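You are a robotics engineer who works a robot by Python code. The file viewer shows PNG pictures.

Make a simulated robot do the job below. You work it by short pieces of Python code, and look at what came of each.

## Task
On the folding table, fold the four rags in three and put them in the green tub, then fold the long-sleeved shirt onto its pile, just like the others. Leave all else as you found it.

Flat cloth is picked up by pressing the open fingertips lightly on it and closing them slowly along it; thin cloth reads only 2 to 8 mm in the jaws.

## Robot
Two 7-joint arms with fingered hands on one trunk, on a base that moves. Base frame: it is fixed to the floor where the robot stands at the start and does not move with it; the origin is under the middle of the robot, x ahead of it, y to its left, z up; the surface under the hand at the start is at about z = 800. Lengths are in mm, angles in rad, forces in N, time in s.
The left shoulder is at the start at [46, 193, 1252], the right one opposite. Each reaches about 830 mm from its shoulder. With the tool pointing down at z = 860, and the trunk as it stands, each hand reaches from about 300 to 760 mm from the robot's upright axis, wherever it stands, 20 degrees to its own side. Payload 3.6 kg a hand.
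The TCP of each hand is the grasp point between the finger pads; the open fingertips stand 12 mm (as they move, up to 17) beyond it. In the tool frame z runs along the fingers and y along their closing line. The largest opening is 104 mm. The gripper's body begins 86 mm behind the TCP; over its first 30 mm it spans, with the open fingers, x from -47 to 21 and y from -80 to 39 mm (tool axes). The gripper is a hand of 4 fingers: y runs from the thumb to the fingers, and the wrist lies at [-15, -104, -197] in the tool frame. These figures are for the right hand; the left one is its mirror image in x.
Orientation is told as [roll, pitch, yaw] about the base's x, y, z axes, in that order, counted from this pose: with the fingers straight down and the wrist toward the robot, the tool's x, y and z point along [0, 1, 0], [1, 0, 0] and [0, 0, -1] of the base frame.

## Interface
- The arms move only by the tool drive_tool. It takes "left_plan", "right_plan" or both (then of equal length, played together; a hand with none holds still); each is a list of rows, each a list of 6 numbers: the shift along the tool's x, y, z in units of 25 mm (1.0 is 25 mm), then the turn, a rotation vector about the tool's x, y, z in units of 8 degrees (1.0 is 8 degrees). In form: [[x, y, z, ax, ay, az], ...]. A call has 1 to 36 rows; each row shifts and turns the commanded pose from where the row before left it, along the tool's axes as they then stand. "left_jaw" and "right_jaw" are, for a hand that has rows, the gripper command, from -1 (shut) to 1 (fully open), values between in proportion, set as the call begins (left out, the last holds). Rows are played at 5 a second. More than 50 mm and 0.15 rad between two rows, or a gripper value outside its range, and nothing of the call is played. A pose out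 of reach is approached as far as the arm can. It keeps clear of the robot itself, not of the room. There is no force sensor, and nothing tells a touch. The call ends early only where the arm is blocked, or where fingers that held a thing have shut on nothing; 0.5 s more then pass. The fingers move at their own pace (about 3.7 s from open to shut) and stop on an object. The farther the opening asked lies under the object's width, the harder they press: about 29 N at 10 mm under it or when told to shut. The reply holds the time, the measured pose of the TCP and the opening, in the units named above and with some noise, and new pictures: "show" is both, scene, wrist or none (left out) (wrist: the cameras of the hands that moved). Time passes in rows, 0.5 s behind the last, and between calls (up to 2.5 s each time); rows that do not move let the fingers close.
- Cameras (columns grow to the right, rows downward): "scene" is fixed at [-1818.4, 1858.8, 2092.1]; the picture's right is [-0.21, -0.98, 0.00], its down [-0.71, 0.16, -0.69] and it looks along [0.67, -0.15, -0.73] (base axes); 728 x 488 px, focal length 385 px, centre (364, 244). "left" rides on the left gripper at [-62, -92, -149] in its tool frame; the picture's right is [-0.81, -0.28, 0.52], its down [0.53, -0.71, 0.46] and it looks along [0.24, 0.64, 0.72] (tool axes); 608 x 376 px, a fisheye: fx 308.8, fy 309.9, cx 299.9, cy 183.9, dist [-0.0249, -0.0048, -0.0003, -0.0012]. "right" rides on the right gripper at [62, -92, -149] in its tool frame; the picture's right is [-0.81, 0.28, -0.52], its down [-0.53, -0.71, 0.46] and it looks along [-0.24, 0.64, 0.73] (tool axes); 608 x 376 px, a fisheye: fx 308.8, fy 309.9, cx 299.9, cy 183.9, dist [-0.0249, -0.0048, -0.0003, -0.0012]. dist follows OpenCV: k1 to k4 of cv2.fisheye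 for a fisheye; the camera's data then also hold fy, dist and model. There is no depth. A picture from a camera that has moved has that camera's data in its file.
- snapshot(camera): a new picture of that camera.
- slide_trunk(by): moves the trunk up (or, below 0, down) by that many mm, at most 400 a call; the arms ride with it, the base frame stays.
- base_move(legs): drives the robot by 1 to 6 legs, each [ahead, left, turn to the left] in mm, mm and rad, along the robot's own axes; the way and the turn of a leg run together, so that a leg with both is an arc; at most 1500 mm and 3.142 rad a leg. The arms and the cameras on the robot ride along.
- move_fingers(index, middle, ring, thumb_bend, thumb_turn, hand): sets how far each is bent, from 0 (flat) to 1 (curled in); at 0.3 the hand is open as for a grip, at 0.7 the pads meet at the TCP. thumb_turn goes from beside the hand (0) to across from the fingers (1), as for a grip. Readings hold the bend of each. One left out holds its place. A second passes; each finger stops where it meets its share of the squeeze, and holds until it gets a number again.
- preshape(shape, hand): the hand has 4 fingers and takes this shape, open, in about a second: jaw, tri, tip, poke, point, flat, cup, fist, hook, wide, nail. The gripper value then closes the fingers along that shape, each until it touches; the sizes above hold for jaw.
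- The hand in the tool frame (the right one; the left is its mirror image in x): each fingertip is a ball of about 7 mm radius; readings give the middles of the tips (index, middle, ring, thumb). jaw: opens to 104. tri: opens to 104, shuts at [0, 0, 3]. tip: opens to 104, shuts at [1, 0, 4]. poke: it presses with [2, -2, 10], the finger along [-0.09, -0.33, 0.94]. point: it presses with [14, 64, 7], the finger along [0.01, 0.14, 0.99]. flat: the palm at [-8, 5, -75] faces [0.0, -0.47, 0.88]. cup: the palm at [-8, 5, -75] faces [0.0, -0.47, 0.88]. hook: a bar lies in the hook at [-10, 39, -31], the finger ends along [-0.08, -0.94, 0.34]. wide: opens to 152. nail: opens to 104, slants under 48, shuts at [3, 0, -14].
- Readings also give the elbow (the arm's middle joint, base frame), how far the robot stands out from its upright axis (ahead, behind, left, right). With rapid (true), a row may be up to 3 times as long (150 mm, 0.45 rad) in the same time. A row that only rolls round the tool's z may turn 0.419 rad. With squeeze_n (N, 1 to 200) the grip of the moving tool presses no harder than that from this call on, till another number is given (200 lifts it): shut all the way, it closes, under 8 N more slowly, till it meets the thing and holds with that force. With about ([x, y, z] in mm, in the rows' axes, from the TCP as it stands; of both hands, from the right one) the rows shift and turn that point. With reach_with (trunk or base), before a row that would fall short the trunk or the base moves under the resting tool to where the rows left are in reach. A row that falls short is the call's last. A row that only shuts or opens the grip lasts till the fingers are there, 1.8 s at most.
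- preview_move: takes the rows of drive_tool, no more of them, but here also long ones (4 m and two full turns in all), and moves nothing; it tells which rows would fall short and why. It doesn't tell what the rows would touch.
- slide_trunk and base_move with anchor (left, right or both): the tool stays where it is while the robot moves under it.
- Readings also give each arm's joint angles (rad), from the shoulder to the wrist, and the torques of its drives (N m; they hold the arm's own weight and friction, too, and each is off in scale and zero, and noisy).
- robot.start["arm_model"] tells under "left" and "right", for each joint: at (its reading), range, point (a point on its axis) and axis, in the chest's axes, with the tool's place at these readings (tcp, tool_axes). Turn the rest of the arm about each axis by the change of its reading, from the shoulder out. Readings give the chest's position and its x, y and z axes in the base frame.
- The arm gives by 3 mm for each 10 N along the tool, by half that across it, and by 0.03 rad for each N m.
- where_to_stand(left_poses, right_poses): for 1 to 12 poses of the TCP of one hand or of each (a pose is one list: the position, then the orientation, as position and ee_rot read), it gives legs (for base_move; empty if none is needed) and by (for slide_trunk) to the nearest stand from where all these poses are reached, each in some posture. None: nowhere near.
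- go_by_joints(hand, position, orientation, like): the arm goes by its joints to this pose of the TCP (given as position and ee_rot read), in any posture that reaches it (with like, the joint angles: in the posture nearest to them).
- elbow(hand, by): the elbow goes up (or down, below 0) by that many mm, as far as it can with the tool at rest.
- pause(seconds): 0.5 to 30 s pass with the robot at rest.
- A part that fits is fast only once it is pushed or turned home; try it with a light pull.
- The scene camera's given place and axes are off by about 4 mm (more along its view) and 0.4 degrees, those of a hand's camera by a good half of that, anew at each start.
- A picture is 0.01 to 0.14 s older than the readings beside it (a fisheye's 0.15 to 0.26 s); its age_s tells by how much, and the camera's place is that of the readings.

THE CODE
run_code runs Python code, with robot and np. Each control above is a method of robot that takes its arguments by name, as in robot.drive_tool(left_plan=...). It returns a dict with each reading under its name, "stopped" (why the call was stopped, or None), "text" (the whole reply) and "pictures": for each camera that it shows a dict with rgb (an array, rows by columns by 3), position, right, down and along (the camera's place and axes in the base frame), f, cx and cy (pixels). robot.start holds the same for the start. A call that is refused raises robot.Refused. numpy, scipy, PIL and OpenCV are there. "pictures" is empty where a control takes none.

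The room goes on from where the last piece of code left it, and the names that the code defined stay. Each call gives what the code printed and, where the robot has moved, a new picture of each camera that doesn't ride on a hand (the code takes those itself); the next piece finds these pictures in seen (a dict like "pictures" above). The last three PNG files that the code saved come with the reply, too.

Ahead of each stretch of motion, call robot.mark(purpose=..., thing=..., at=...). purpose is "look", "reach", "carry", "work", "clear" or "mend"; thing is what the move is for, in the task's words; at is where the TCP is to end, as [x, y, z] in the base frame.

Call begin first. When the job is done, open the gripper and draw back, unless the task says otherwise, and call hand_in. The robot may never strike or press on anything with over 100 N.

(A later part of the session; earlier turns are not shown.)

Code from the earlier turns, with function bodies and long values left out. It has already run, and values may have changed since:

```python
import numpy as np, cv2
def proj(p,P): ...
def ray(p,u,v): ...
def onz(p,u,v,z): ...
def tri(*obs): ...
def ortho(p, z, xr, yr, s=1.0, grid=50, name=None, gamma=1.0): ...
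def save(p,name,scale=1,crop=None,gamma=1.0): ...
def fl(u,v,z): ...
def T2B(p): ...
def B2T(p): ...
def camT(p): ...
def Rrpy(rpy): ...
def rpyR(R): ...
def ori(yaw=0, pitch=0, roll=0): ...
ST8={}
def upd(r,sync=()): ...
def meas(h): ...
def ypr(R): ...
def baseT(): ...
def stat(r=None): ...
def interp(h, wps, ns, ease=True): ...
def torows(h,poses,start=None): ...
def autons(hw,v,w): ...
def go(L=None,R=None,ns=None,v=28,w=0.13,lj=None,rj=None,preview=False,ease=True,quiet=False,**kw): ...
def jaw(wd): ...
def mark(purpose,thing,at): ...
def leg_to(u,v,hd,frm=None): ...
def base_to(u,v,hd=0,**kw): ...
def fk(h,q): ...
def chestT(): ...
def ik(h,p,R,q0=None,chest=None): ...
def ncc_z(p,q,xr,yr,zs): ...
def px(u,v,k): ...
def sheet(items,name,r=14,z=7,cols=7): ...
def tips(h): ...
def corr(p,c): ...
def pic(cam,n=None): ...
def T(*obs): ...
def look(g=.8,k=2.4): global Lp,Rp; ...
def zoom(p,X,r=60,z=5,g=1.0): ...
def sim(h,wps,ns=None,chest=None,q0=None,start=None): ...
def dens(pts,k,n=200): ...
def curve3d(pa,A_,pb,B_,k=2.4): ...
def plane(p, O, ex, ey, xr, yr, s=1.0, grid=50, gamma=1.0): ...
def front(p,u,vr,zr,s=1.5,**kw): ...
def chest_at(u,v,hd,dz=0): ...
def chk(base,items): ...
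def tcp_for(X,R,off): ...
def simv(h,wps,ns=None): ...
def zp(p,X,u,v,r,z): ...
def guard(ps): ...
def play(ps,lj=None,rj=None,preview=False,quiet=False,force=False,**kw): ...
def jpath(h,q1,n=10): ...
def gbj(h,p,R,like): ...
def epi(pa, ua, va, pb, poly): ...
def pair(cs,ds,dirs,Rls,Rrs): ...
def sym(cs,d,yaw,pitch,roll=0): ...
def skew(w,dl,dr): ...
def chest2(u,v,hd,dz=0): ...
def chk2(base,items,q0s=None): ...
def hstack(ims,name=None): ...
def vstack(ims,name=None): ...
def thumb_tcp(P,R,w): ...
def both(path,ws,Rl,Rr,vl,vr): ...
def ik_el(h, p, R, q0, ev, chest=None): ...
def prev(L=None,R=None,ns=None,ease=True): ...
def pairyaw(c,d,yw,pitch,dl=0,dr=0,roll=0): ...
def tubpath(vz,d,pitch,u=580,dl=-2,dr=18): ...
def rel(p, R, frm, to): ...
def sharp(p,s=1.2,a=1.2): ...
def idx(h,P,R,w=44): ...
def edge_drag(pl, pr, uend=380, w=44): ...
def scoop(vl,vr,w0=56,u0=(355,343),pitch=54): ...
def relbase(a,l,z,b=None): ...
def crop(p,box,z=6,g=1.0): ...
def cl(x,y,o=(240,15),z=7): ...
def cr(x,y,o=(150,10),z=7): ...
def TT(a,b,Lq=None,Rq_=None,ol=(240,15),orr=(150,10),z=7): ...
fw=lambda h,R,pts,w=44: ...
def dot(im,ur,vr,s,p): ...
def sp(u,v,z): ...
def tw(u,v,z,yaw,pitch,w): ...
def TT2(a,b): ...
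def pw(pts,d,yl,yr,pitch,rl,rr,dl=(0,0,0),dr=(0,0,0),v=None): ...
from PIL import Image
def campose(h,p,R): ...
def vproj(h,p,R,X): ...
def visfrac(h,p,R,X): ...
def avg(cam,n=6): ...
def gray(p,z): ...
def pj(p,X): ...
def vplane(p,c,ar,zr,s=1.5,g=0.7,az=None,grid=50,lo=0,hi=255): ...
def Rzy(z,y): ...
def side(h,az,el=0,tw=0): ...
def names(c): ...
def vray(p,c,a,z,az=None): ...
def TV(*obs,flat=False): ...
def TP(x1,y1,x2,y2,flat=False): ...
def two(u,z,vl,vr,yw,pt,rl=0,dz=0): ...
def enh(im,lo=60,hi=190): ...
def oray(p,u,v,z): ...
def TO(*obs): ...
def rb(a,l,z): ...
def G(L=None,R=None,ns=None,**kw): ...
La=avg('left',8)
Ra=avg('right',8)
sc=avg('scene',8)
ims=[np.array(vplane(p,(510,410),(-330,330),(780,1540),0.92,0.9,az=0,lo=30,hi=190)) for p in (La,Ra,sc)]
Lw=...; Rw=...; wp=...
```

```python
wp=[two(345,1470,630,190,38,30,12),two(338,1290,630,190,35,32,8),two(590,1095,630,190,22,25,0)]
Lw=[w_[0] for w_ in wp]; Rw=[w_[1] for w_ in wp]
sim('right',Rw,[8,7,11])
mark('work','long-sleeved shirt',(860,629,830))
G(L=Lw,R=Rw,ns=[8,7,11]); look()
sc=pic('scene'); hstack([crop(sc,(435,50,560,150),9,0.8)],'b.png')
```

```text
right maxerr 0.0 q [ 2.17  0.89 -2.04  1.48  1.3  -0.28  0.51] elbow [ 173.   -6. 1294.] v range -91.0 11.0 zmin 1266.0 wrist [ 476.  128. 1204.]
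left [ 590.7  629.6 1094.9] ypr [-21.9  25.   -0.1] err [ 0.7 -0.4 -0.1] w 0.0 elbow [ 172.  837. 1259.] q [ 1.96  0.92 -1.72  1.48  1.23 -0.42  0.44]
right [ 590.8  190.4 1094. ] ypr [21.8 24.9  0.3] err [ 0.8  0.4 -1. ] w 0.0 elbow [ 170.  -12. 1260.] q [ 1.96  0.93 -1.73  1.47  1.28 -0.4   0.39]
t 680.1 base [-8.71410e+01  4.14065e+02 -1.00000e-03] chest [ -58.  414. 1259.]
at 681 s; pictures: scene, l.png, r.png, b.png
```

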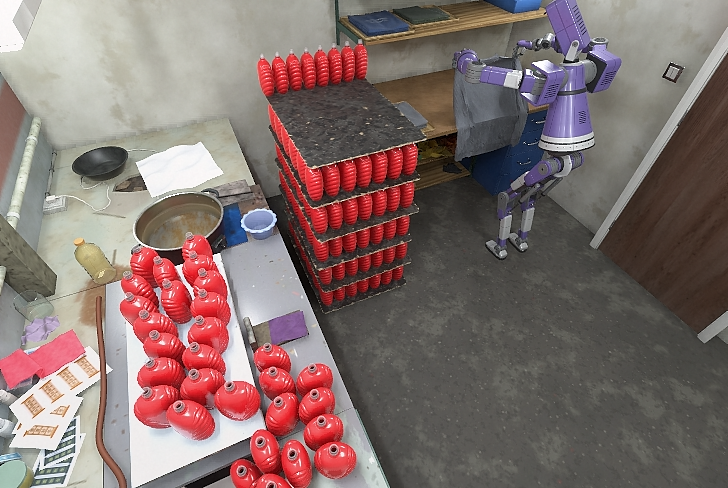

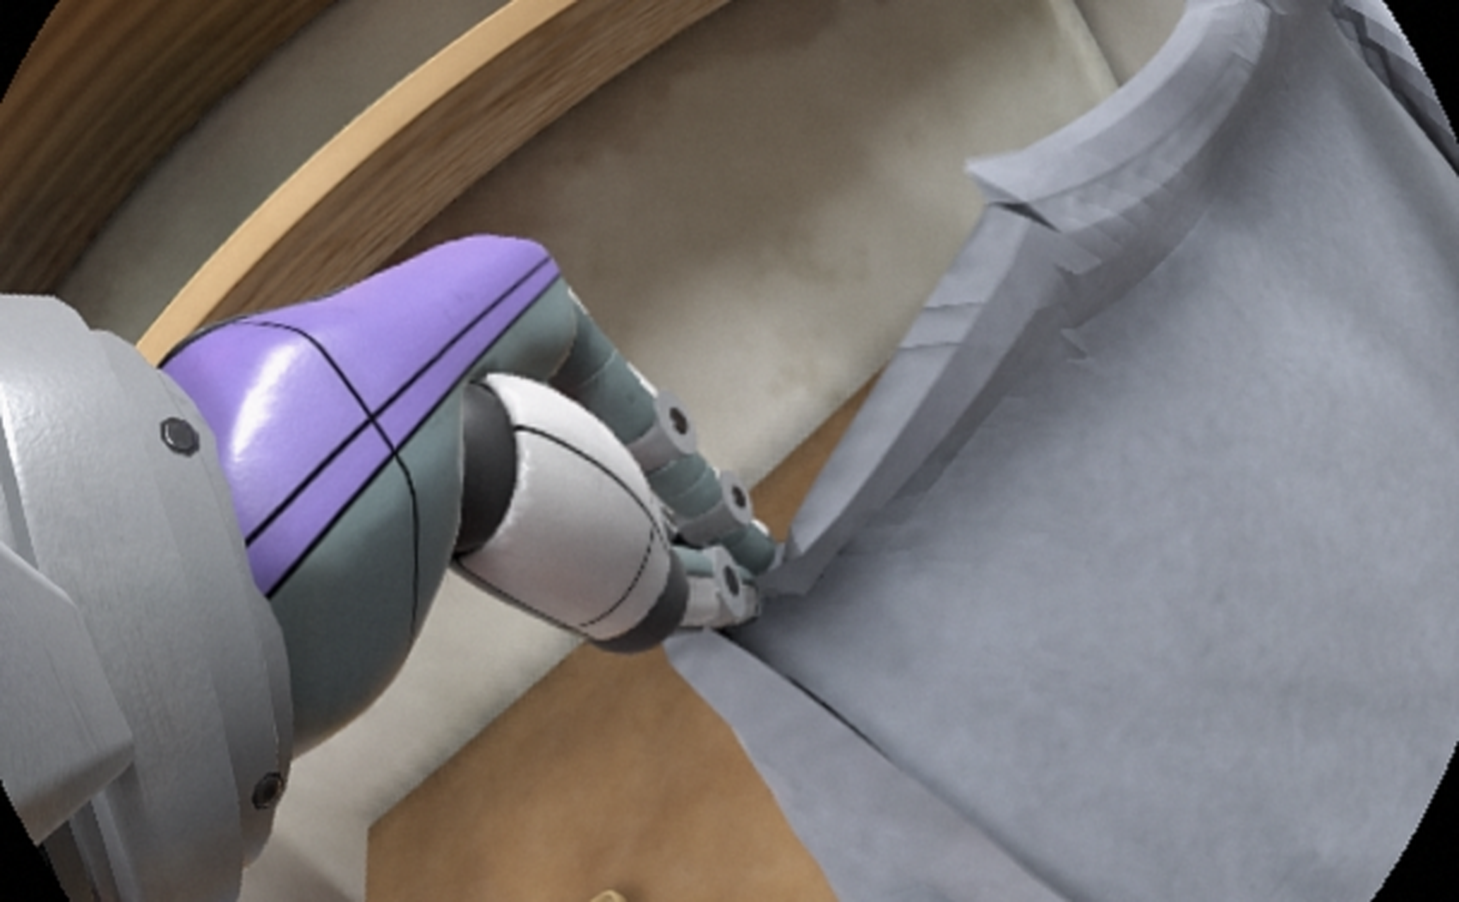

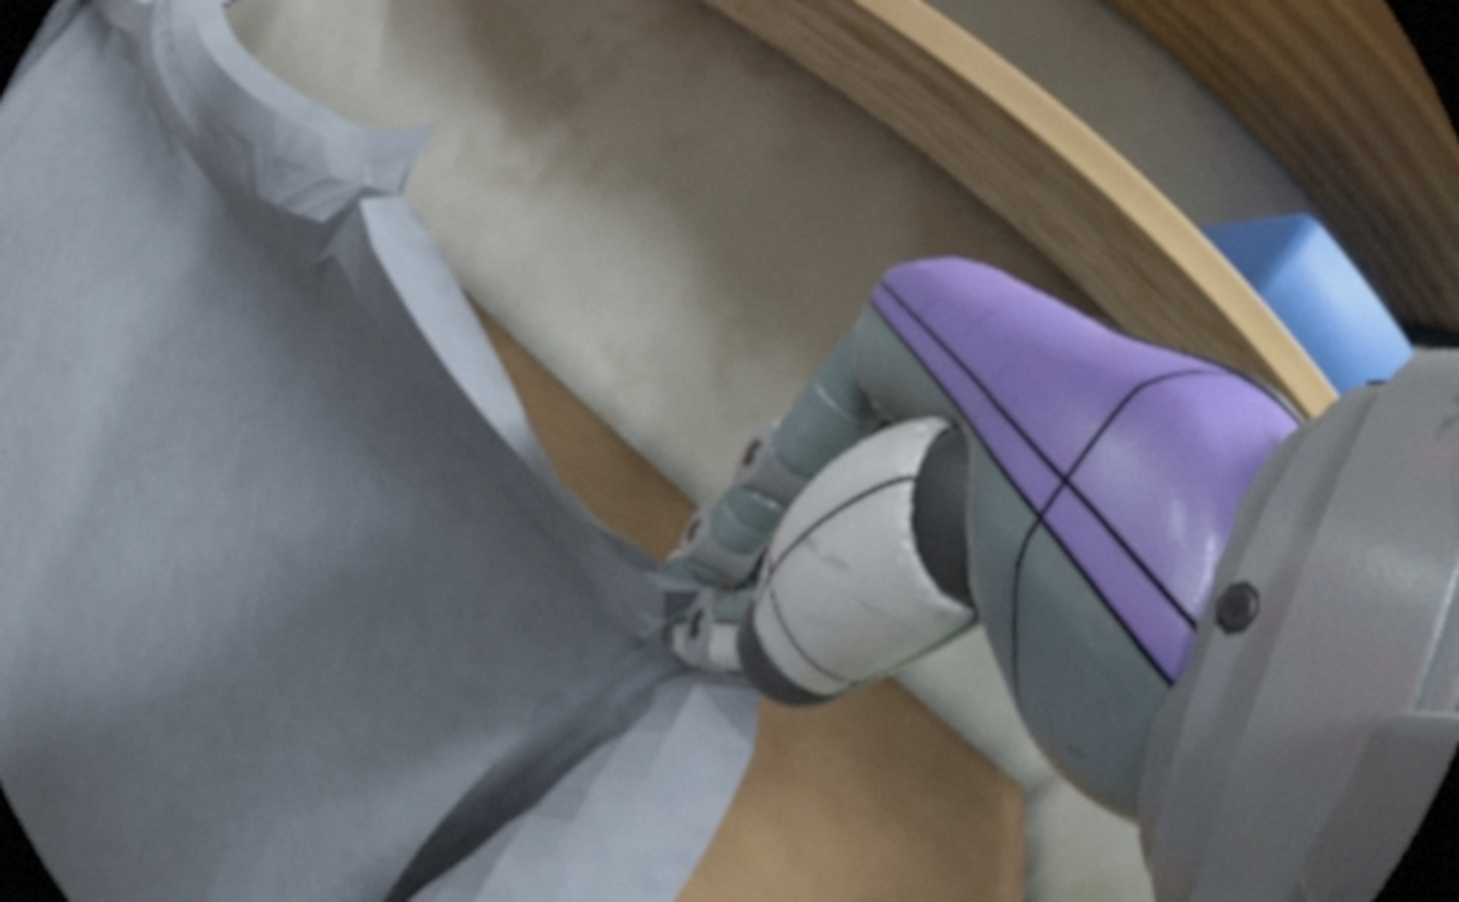

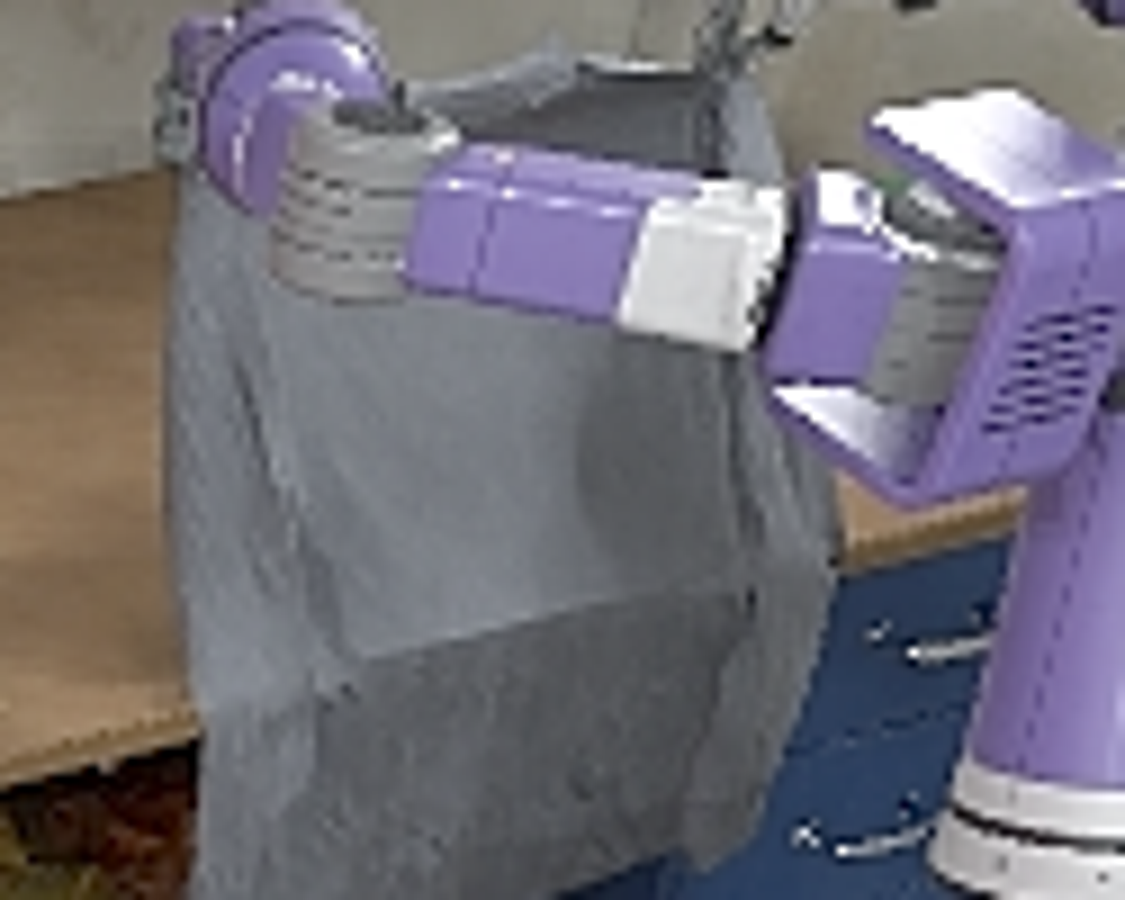

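```python
a_=two(632,905,629,191,14,27,0); G(L=[a_[0]],R=[a_[1]],ns=[6],quiet=True)
base_to(122,410,0)
stat()
a_=two(862,850,629,191,10,28,0); G(L=[a_[0]],R=[a_[1]],ns=[3]); look()
sc=avg('scene',6); hstack([crop(sc,(425,50,550,150),9,0.8)],'b.png')
```

```text
left [840.8 626.6 904.2] ypr [-13.9  26.8  -0.1] err [0. 0. 0.] w 0.0 elbow [ 406.  765. 1127.] q [ 1.4   0.64 -1.38  1.03  0.55 -0.21  0.79]
right [842.6 190.  903.9] ypr [14.4 27.1 -0.1] err [0. 0. 0.] w 0.0 elbow [ 406.   54. 1128.] q [ 1.4   0.64 -1.39  1.02  0.58 -0.19  0.76]
t 686.0 base [1.25371e+02 4.11011e+02 7.00000e-03] chest [ 151.  410. 1259.]
left [840.8 626.6 904.2] ypr [-13.9  26.8  -0.1] err [0. 0. 0.] w 0.0 elbow [ 406.  765. 1127.] q [ 1.4   0.64 -1.38  1.03  0.55 -0.21  0.79]
right [842.6 190.  903.9] ypr [14.4 27.1 -0.1] err [0. 0. 0.] w 0.0 elbow [ 406.   54. 1128.] q [ 1.4   0.64 -1.39  1.02  0.58 -0.19  0.76]
t 686.0 base [1.25371e+02 4.11011e+02 7.00000e-03] chest [ 151.  410. 1259.]
left [861.6 628.6 850.4] ypr [-10.  28.  -0.] err [-0.4 -0.4  0.4] w 0.0 elbow [ 421.  704. 1096.] q [ 1.33  0.42 -1.28  0.64  0.46 -0.05  0.77]
right [861.7 191.8 850.7] ypr [10.1 28.   0. ] err [-0.3  0.8  0.7] w 0.0 elbow [ 421.  114. 1096.] q [ 1.32  0.43 -1.27  0.65  0.48 -0.06  0.75]
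t 687.4 base [1.25685e+02 4.11050e+02 7.00000e-03] chest [ 150.  410. 1259.]
at 689 s; pictures: scene, l.png, r.png, b.png
```

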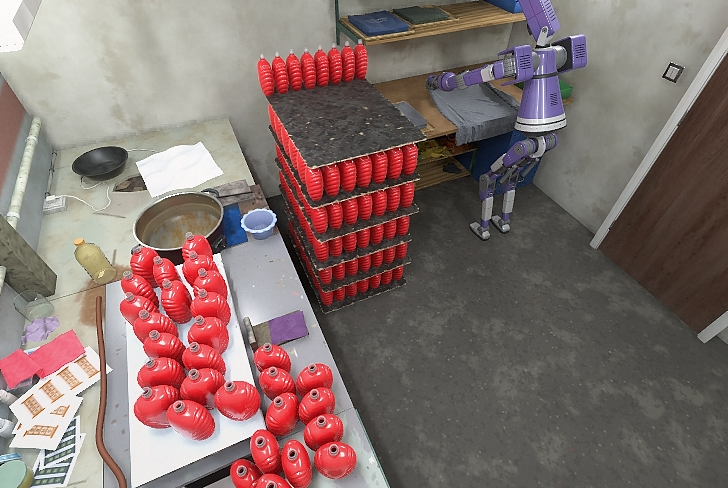

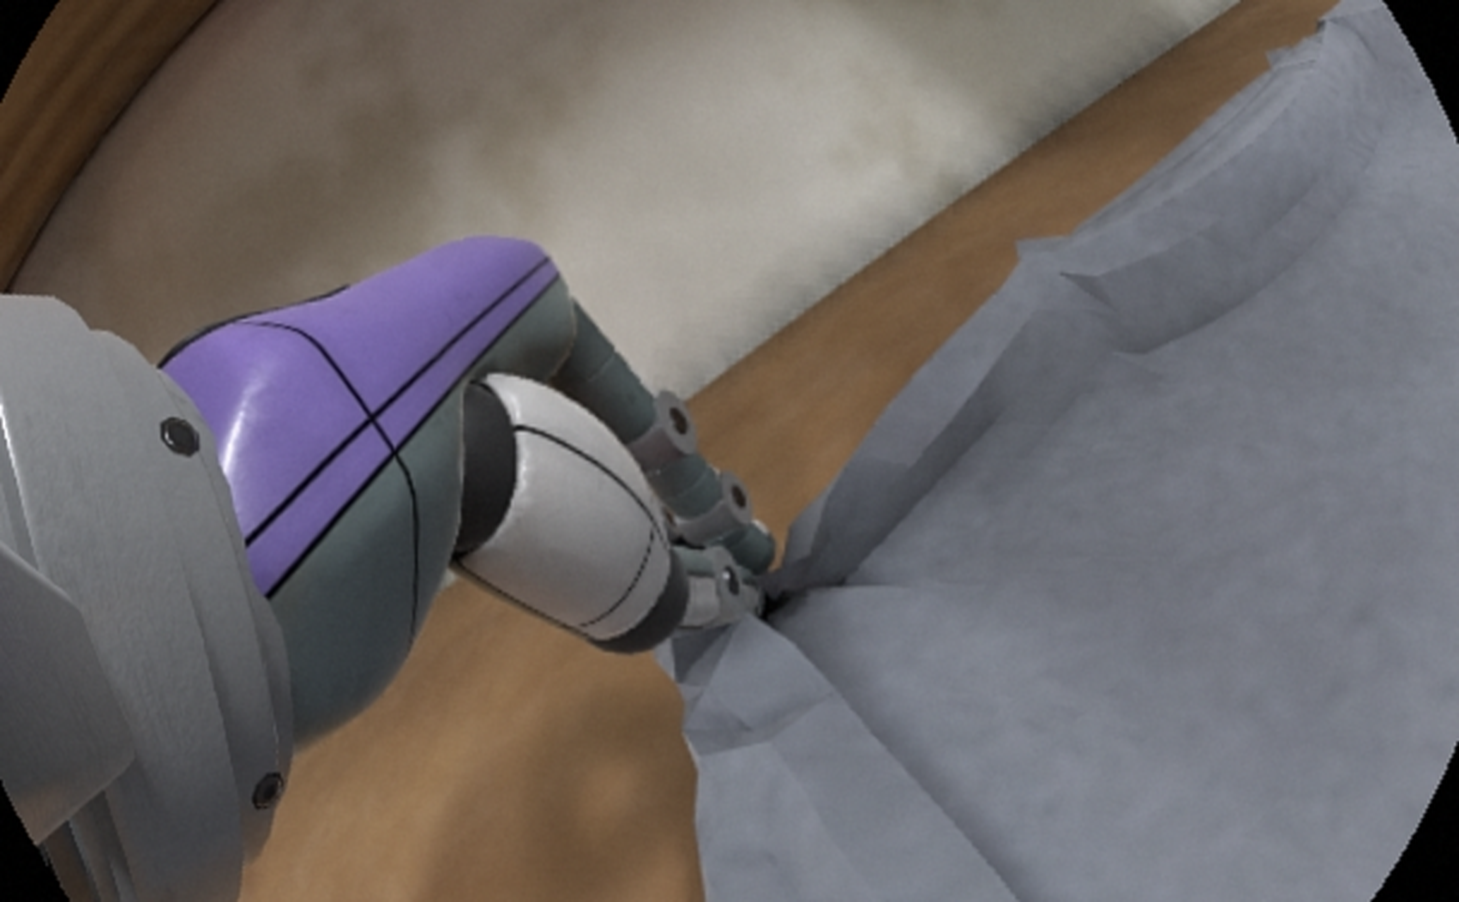

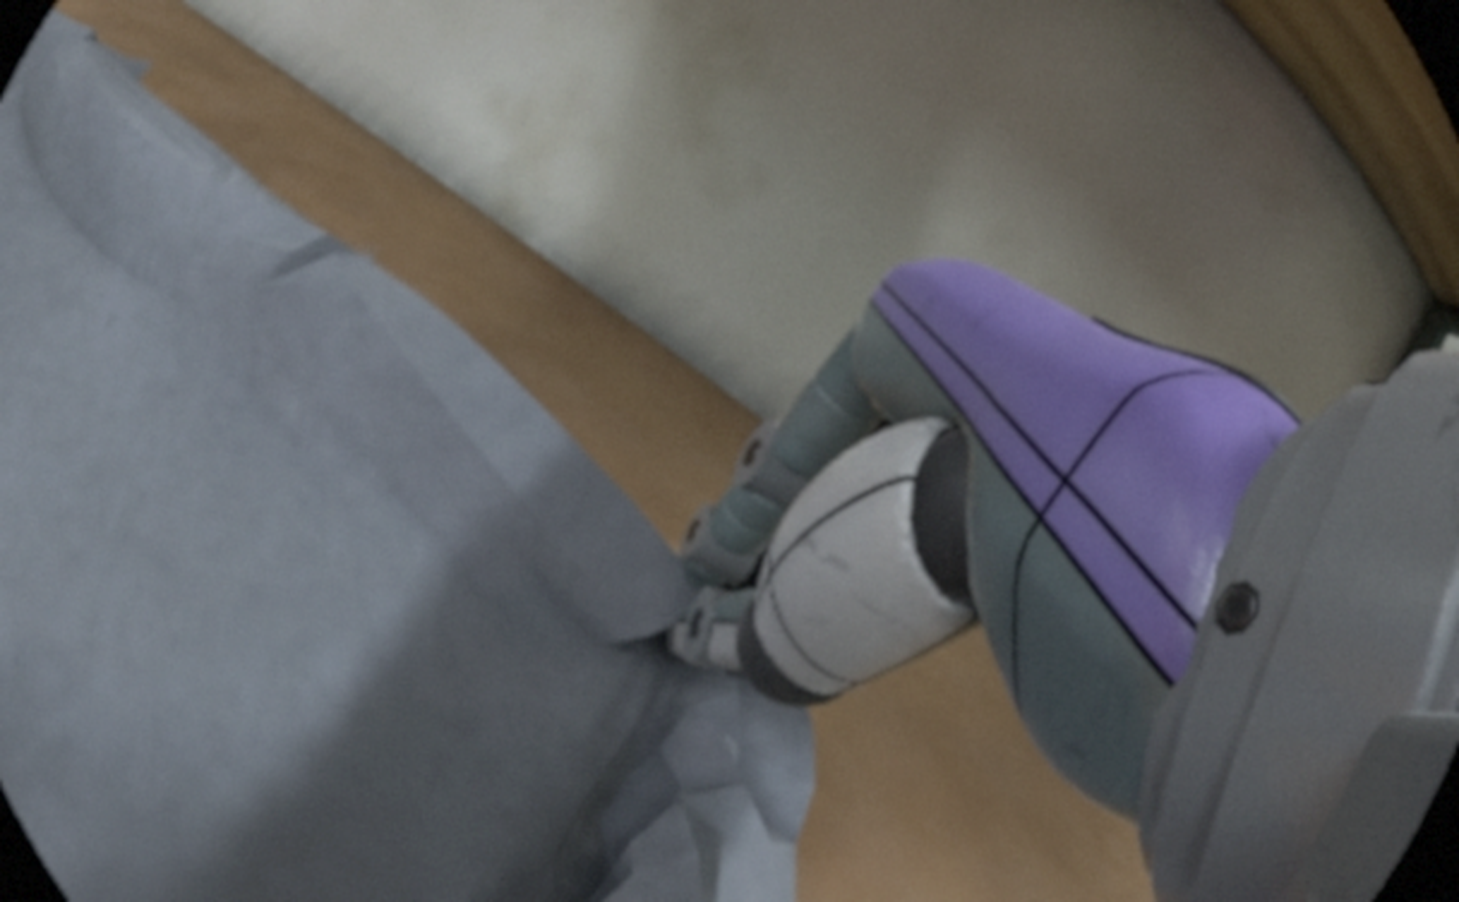

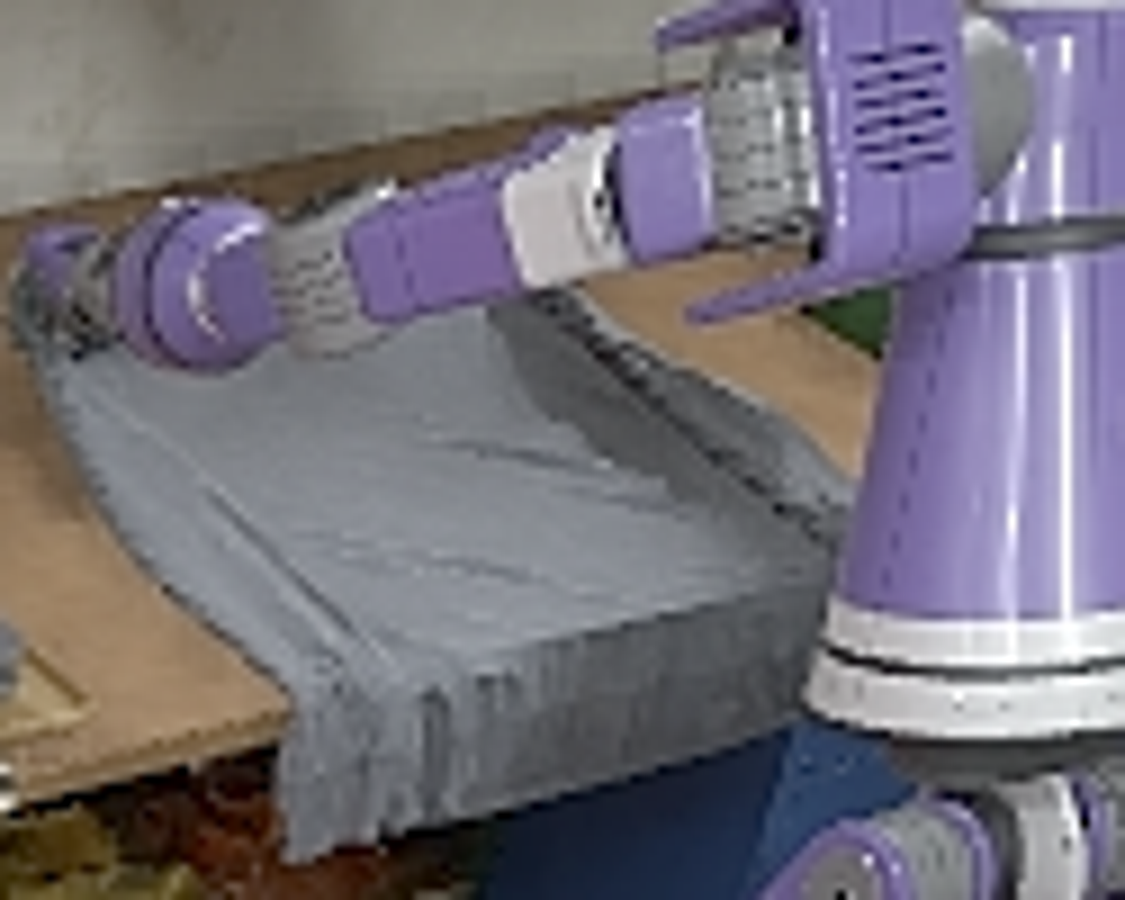

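```python
vc_=410
arc=[(864,219,826,10),(862,205,868,14),(858,150,897,20),(856,95,872,26),(855,70,835,30)]
wp=[two(u,z,vc_+d,vc_-d,yw,28,0) for u,d,z,yw in arc]
Lw=[w_[0] for w_ in wp]; Rw=[w_[1] for w_ in wp]
print(prev(L=Lw,R=Rw,ns=[2,3,3,3,3])[:400]); sim('left',Lw,[2,3,3,3,3])
print(campose('left',*Lw[-1])[0],campose('right',*Rw[-1])[0])
La=avg('left',6); Ra=avg('right',6)
hstack([ortho(p,815,(640,930),(150,680),1.7,gamma=0.8) for p in (La,Ra)],'a.png')
```

```text
left hand would fall short: row 14 (row 14: the arm is stretched; short by 8.0 mm and 0.017 rad; the last pose is in reach with the trunk moved by -100.0 mm; with reach_with the robot looks for a place from which the rows are in reach)
right hand would fall short: row 14 (row 14: the arm is stretched; short by 6.0 mm and 0.017 rad; the last pose is in reach with the trunk moved by -100.0 mm; with 
left maxerr 7.0 q [ 1.43  0.05 -1.88  0.19  0.43  0.33  1.2 ] elbow [ 443.  593. 1102.] v range 593.0 723.0 zmin 1096.0 wrist [740. 559. 939.]
[693.07216514 501.89764566 923.36780756] [693.07216514 318.10235434 923.36780756]
at 689 s; pictures: scene, a.png
```

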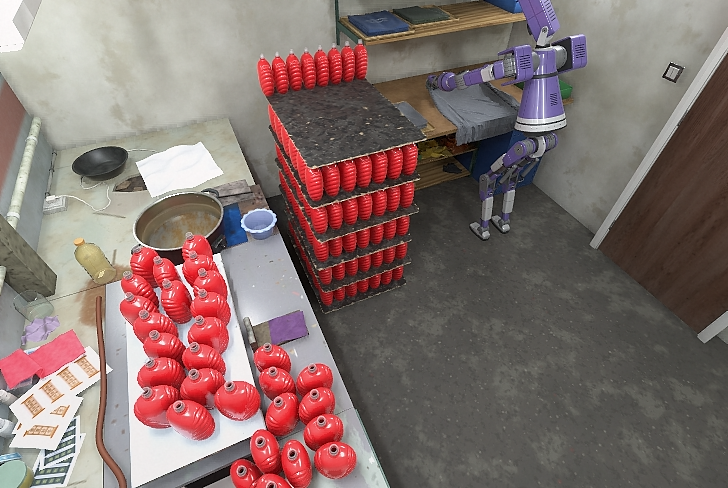

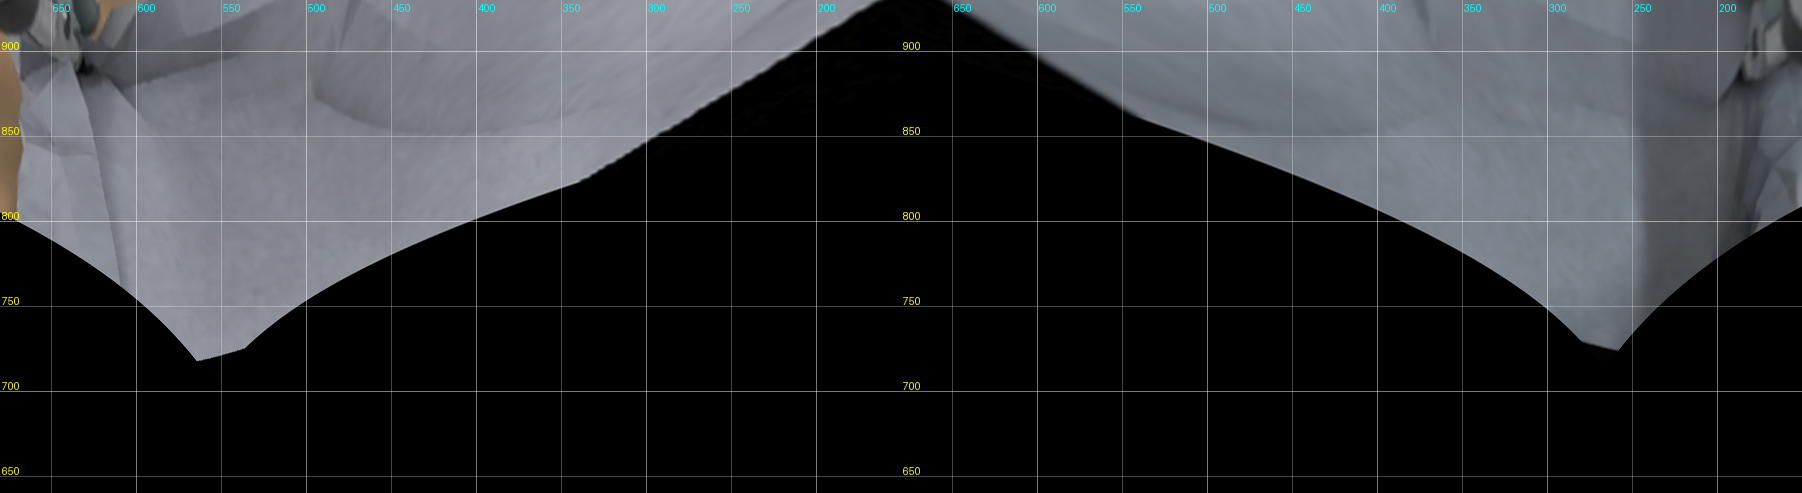

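```python
arc=[(864,219,828,10),(862,205,868,13),(858,150,897,17),(852,92,872,20),(846,66,838,22)]
wp=[two(u,z,vc_+d,vc_-d,yw,29,0) for u,d,z,yw in arc]
Lw=[w_[0] for w_ in wp]; Rw=[w_[1] for w_ in wp]
print(campose('left',*Lw[-1])[0],campose('right',*Rw[-1])[0])
mark('work','long-sleeved shirt',(846,476,838))
G(L=Lw,R=Rw,ns=[2,3,3,3,3]); look()
sc=avg('scene',6); hstack([crop(sc,(425,50,550,150),9,0.8)],'b.png')
```

```text
[681.19189003 475.71764461 923.7158513 ] [681.19189003 344.28235539 923.7158513 ]
left [845.2 476.2 839.1] ypr [-21.9  29.    0.2] err [-0.8  0.2  1.1] w 0.0 elbow [ 426.  644. 1079.] q [ 1.29  0.22 -1.24  0.65  0.34 -0.06  0.72]
right [845.5 344.  838.5] ypr [21.9 29.1 -0.4] err [-0.5 -0.   0.5] w 0.0 elbow [ 427.  176. 1077.] q [ 1.27  0.22 -1.21  0.66  0.35 -0.07  0.7 ]
t 692.8 base [1.25783e+02 4.11031e+02 7.00000e-03] chest [ 150.  410. 1259.]
at 694 s; pictures: scene, l.png, r.png, b.png
```

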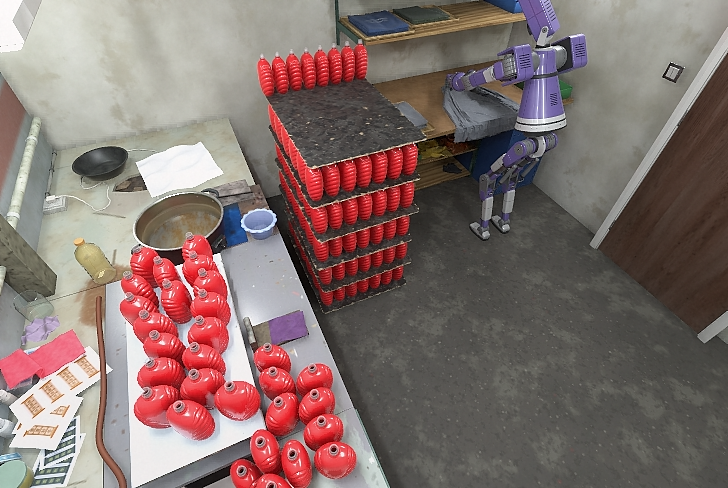

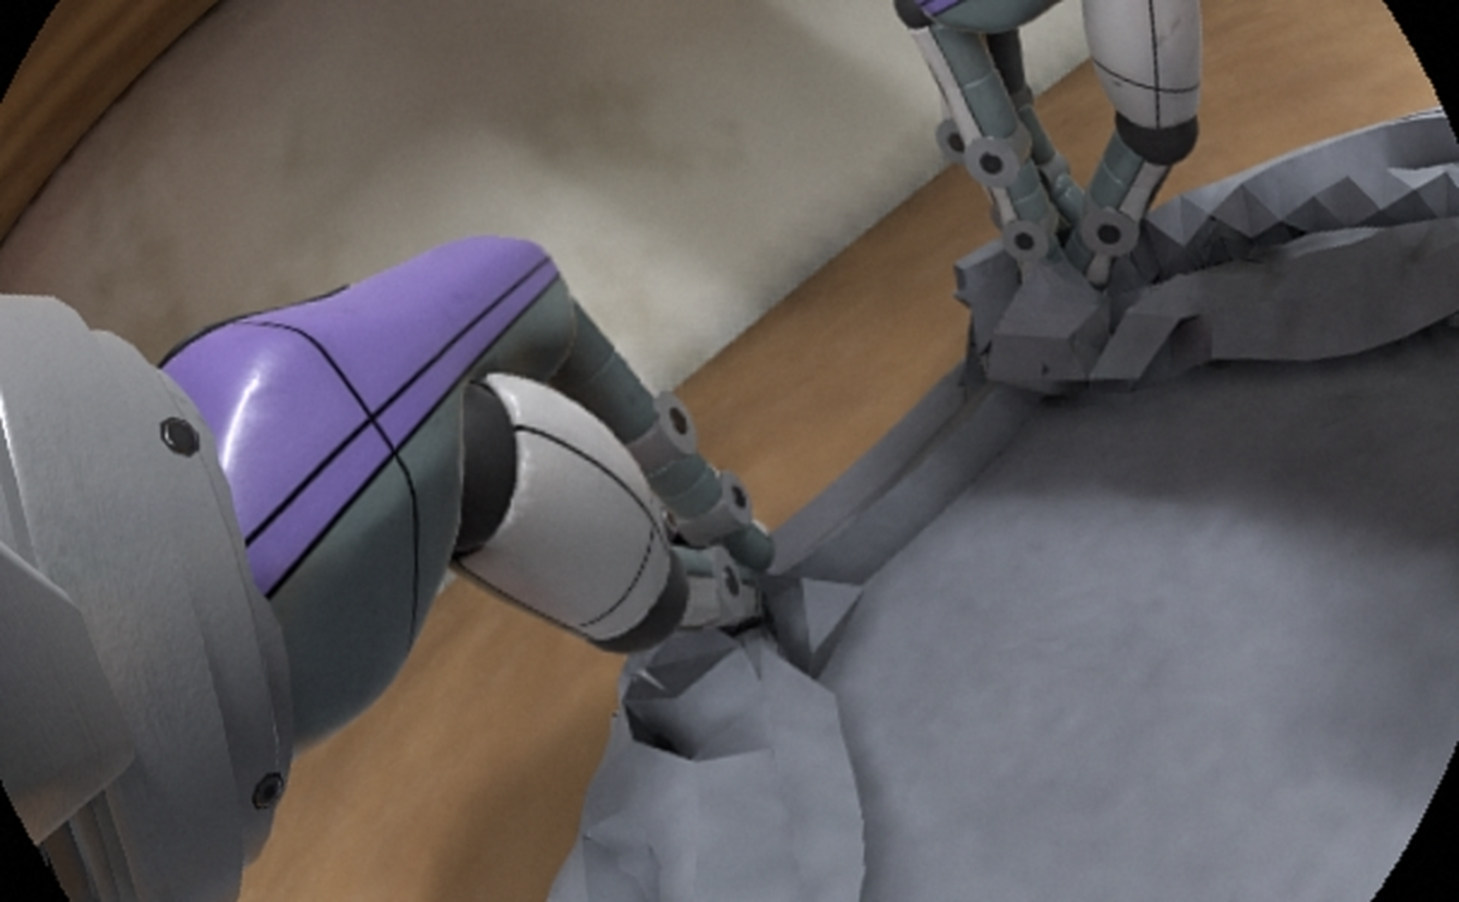

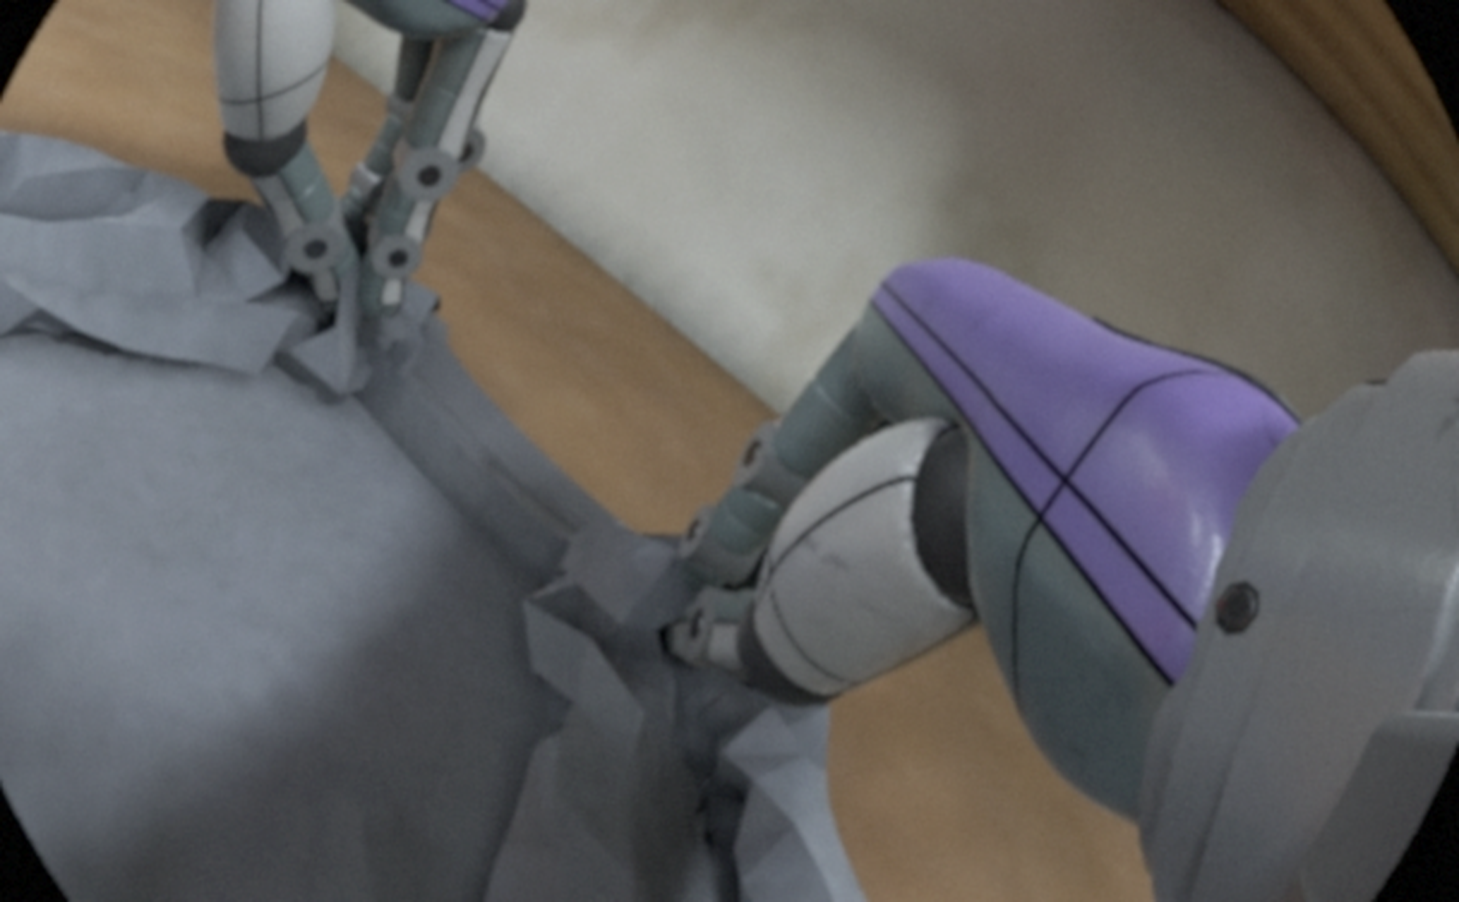

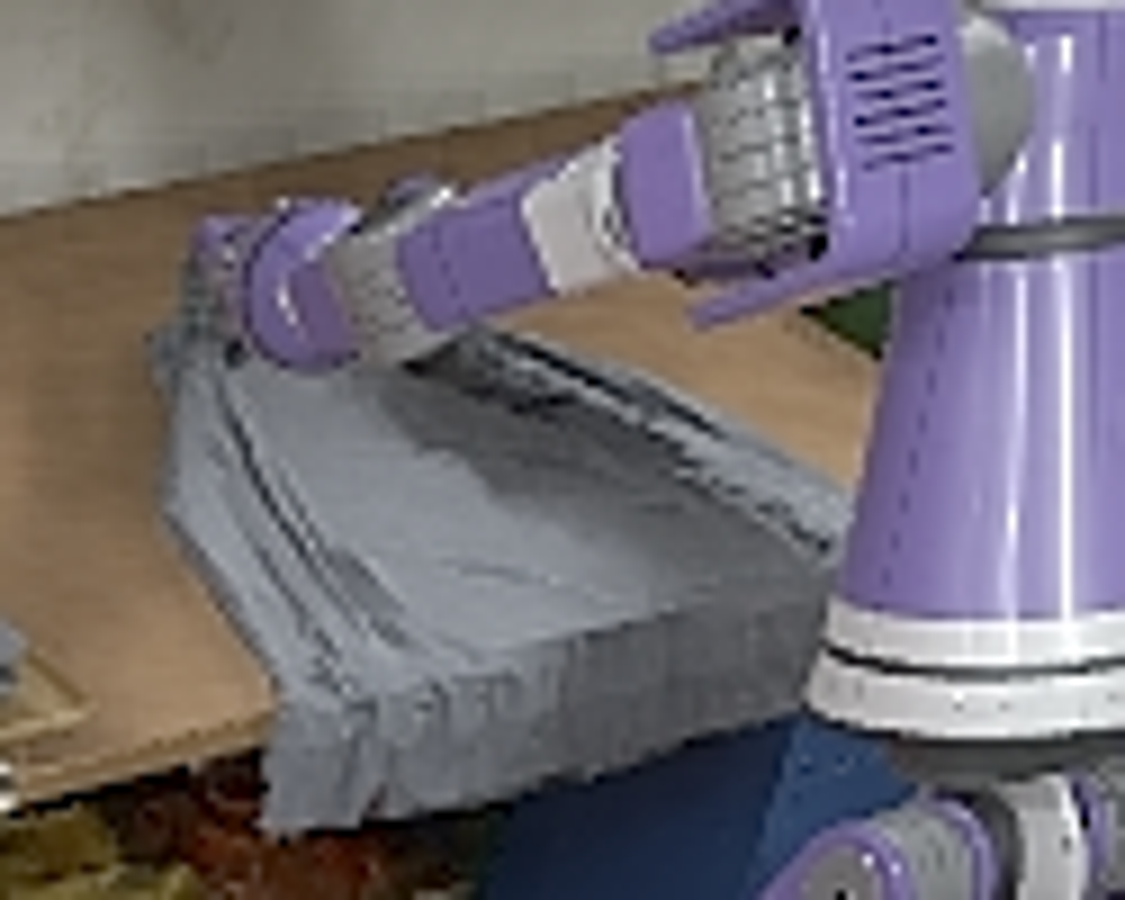

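```python
wp=[two(846,836,476,344,22,29),two(842,880,480,340,22,27),two(740,980,560,260,28,16,4),two(600,1060,640,180,40,2,10)]
Lw=[w_[0] for w_ in wp]; Rw=[w_[1] for w_ in wp]
mark('clear','long-sleeved shirt',(600,640,1060))
G(L=Lw,R=Rw,ns=[5,3,5,6],lj=jaw(30),rj=jaw(30),ease=False)
La=avg('left',8); Ra=avg('right',8); PT3=(La,Ra)
save(La,'l.png',2.4,gamma=0.75); save(Ra,'r.png',2.4,gamma=0.75)
hstack([ortho(p,812,(330,940),(90,730),1.45,gamma=0.8) for p in (La,Ra)],'a.png')
```

```text
left [ 598.8  640.4 1060.6] ypr [-40.2   2.1  10.1] err [-1.2  0.4  0.6] w 29.4 elbow [ 287.  893. 1249.] q [ 1.87  1.27 -1.52  2.12  1.28 -0.94  0.18]
right [ 598.9  180.5 1061.1] ypr [ 40.1   1.9 -10.2] err [-1.1  0.5  1.1] w 32.1 elbow [ 289.  -72. 1247.] q [ 1.83  1.28 -1.48  2.12  1.28 -0.95  0.18]
t 698.6 base [1.25685e+02 4.11050e+02 7.00000e-03] chest [ 150.  410. 1259.]
at 699 s; pictures: scene, l.png, r.png, a.png
```

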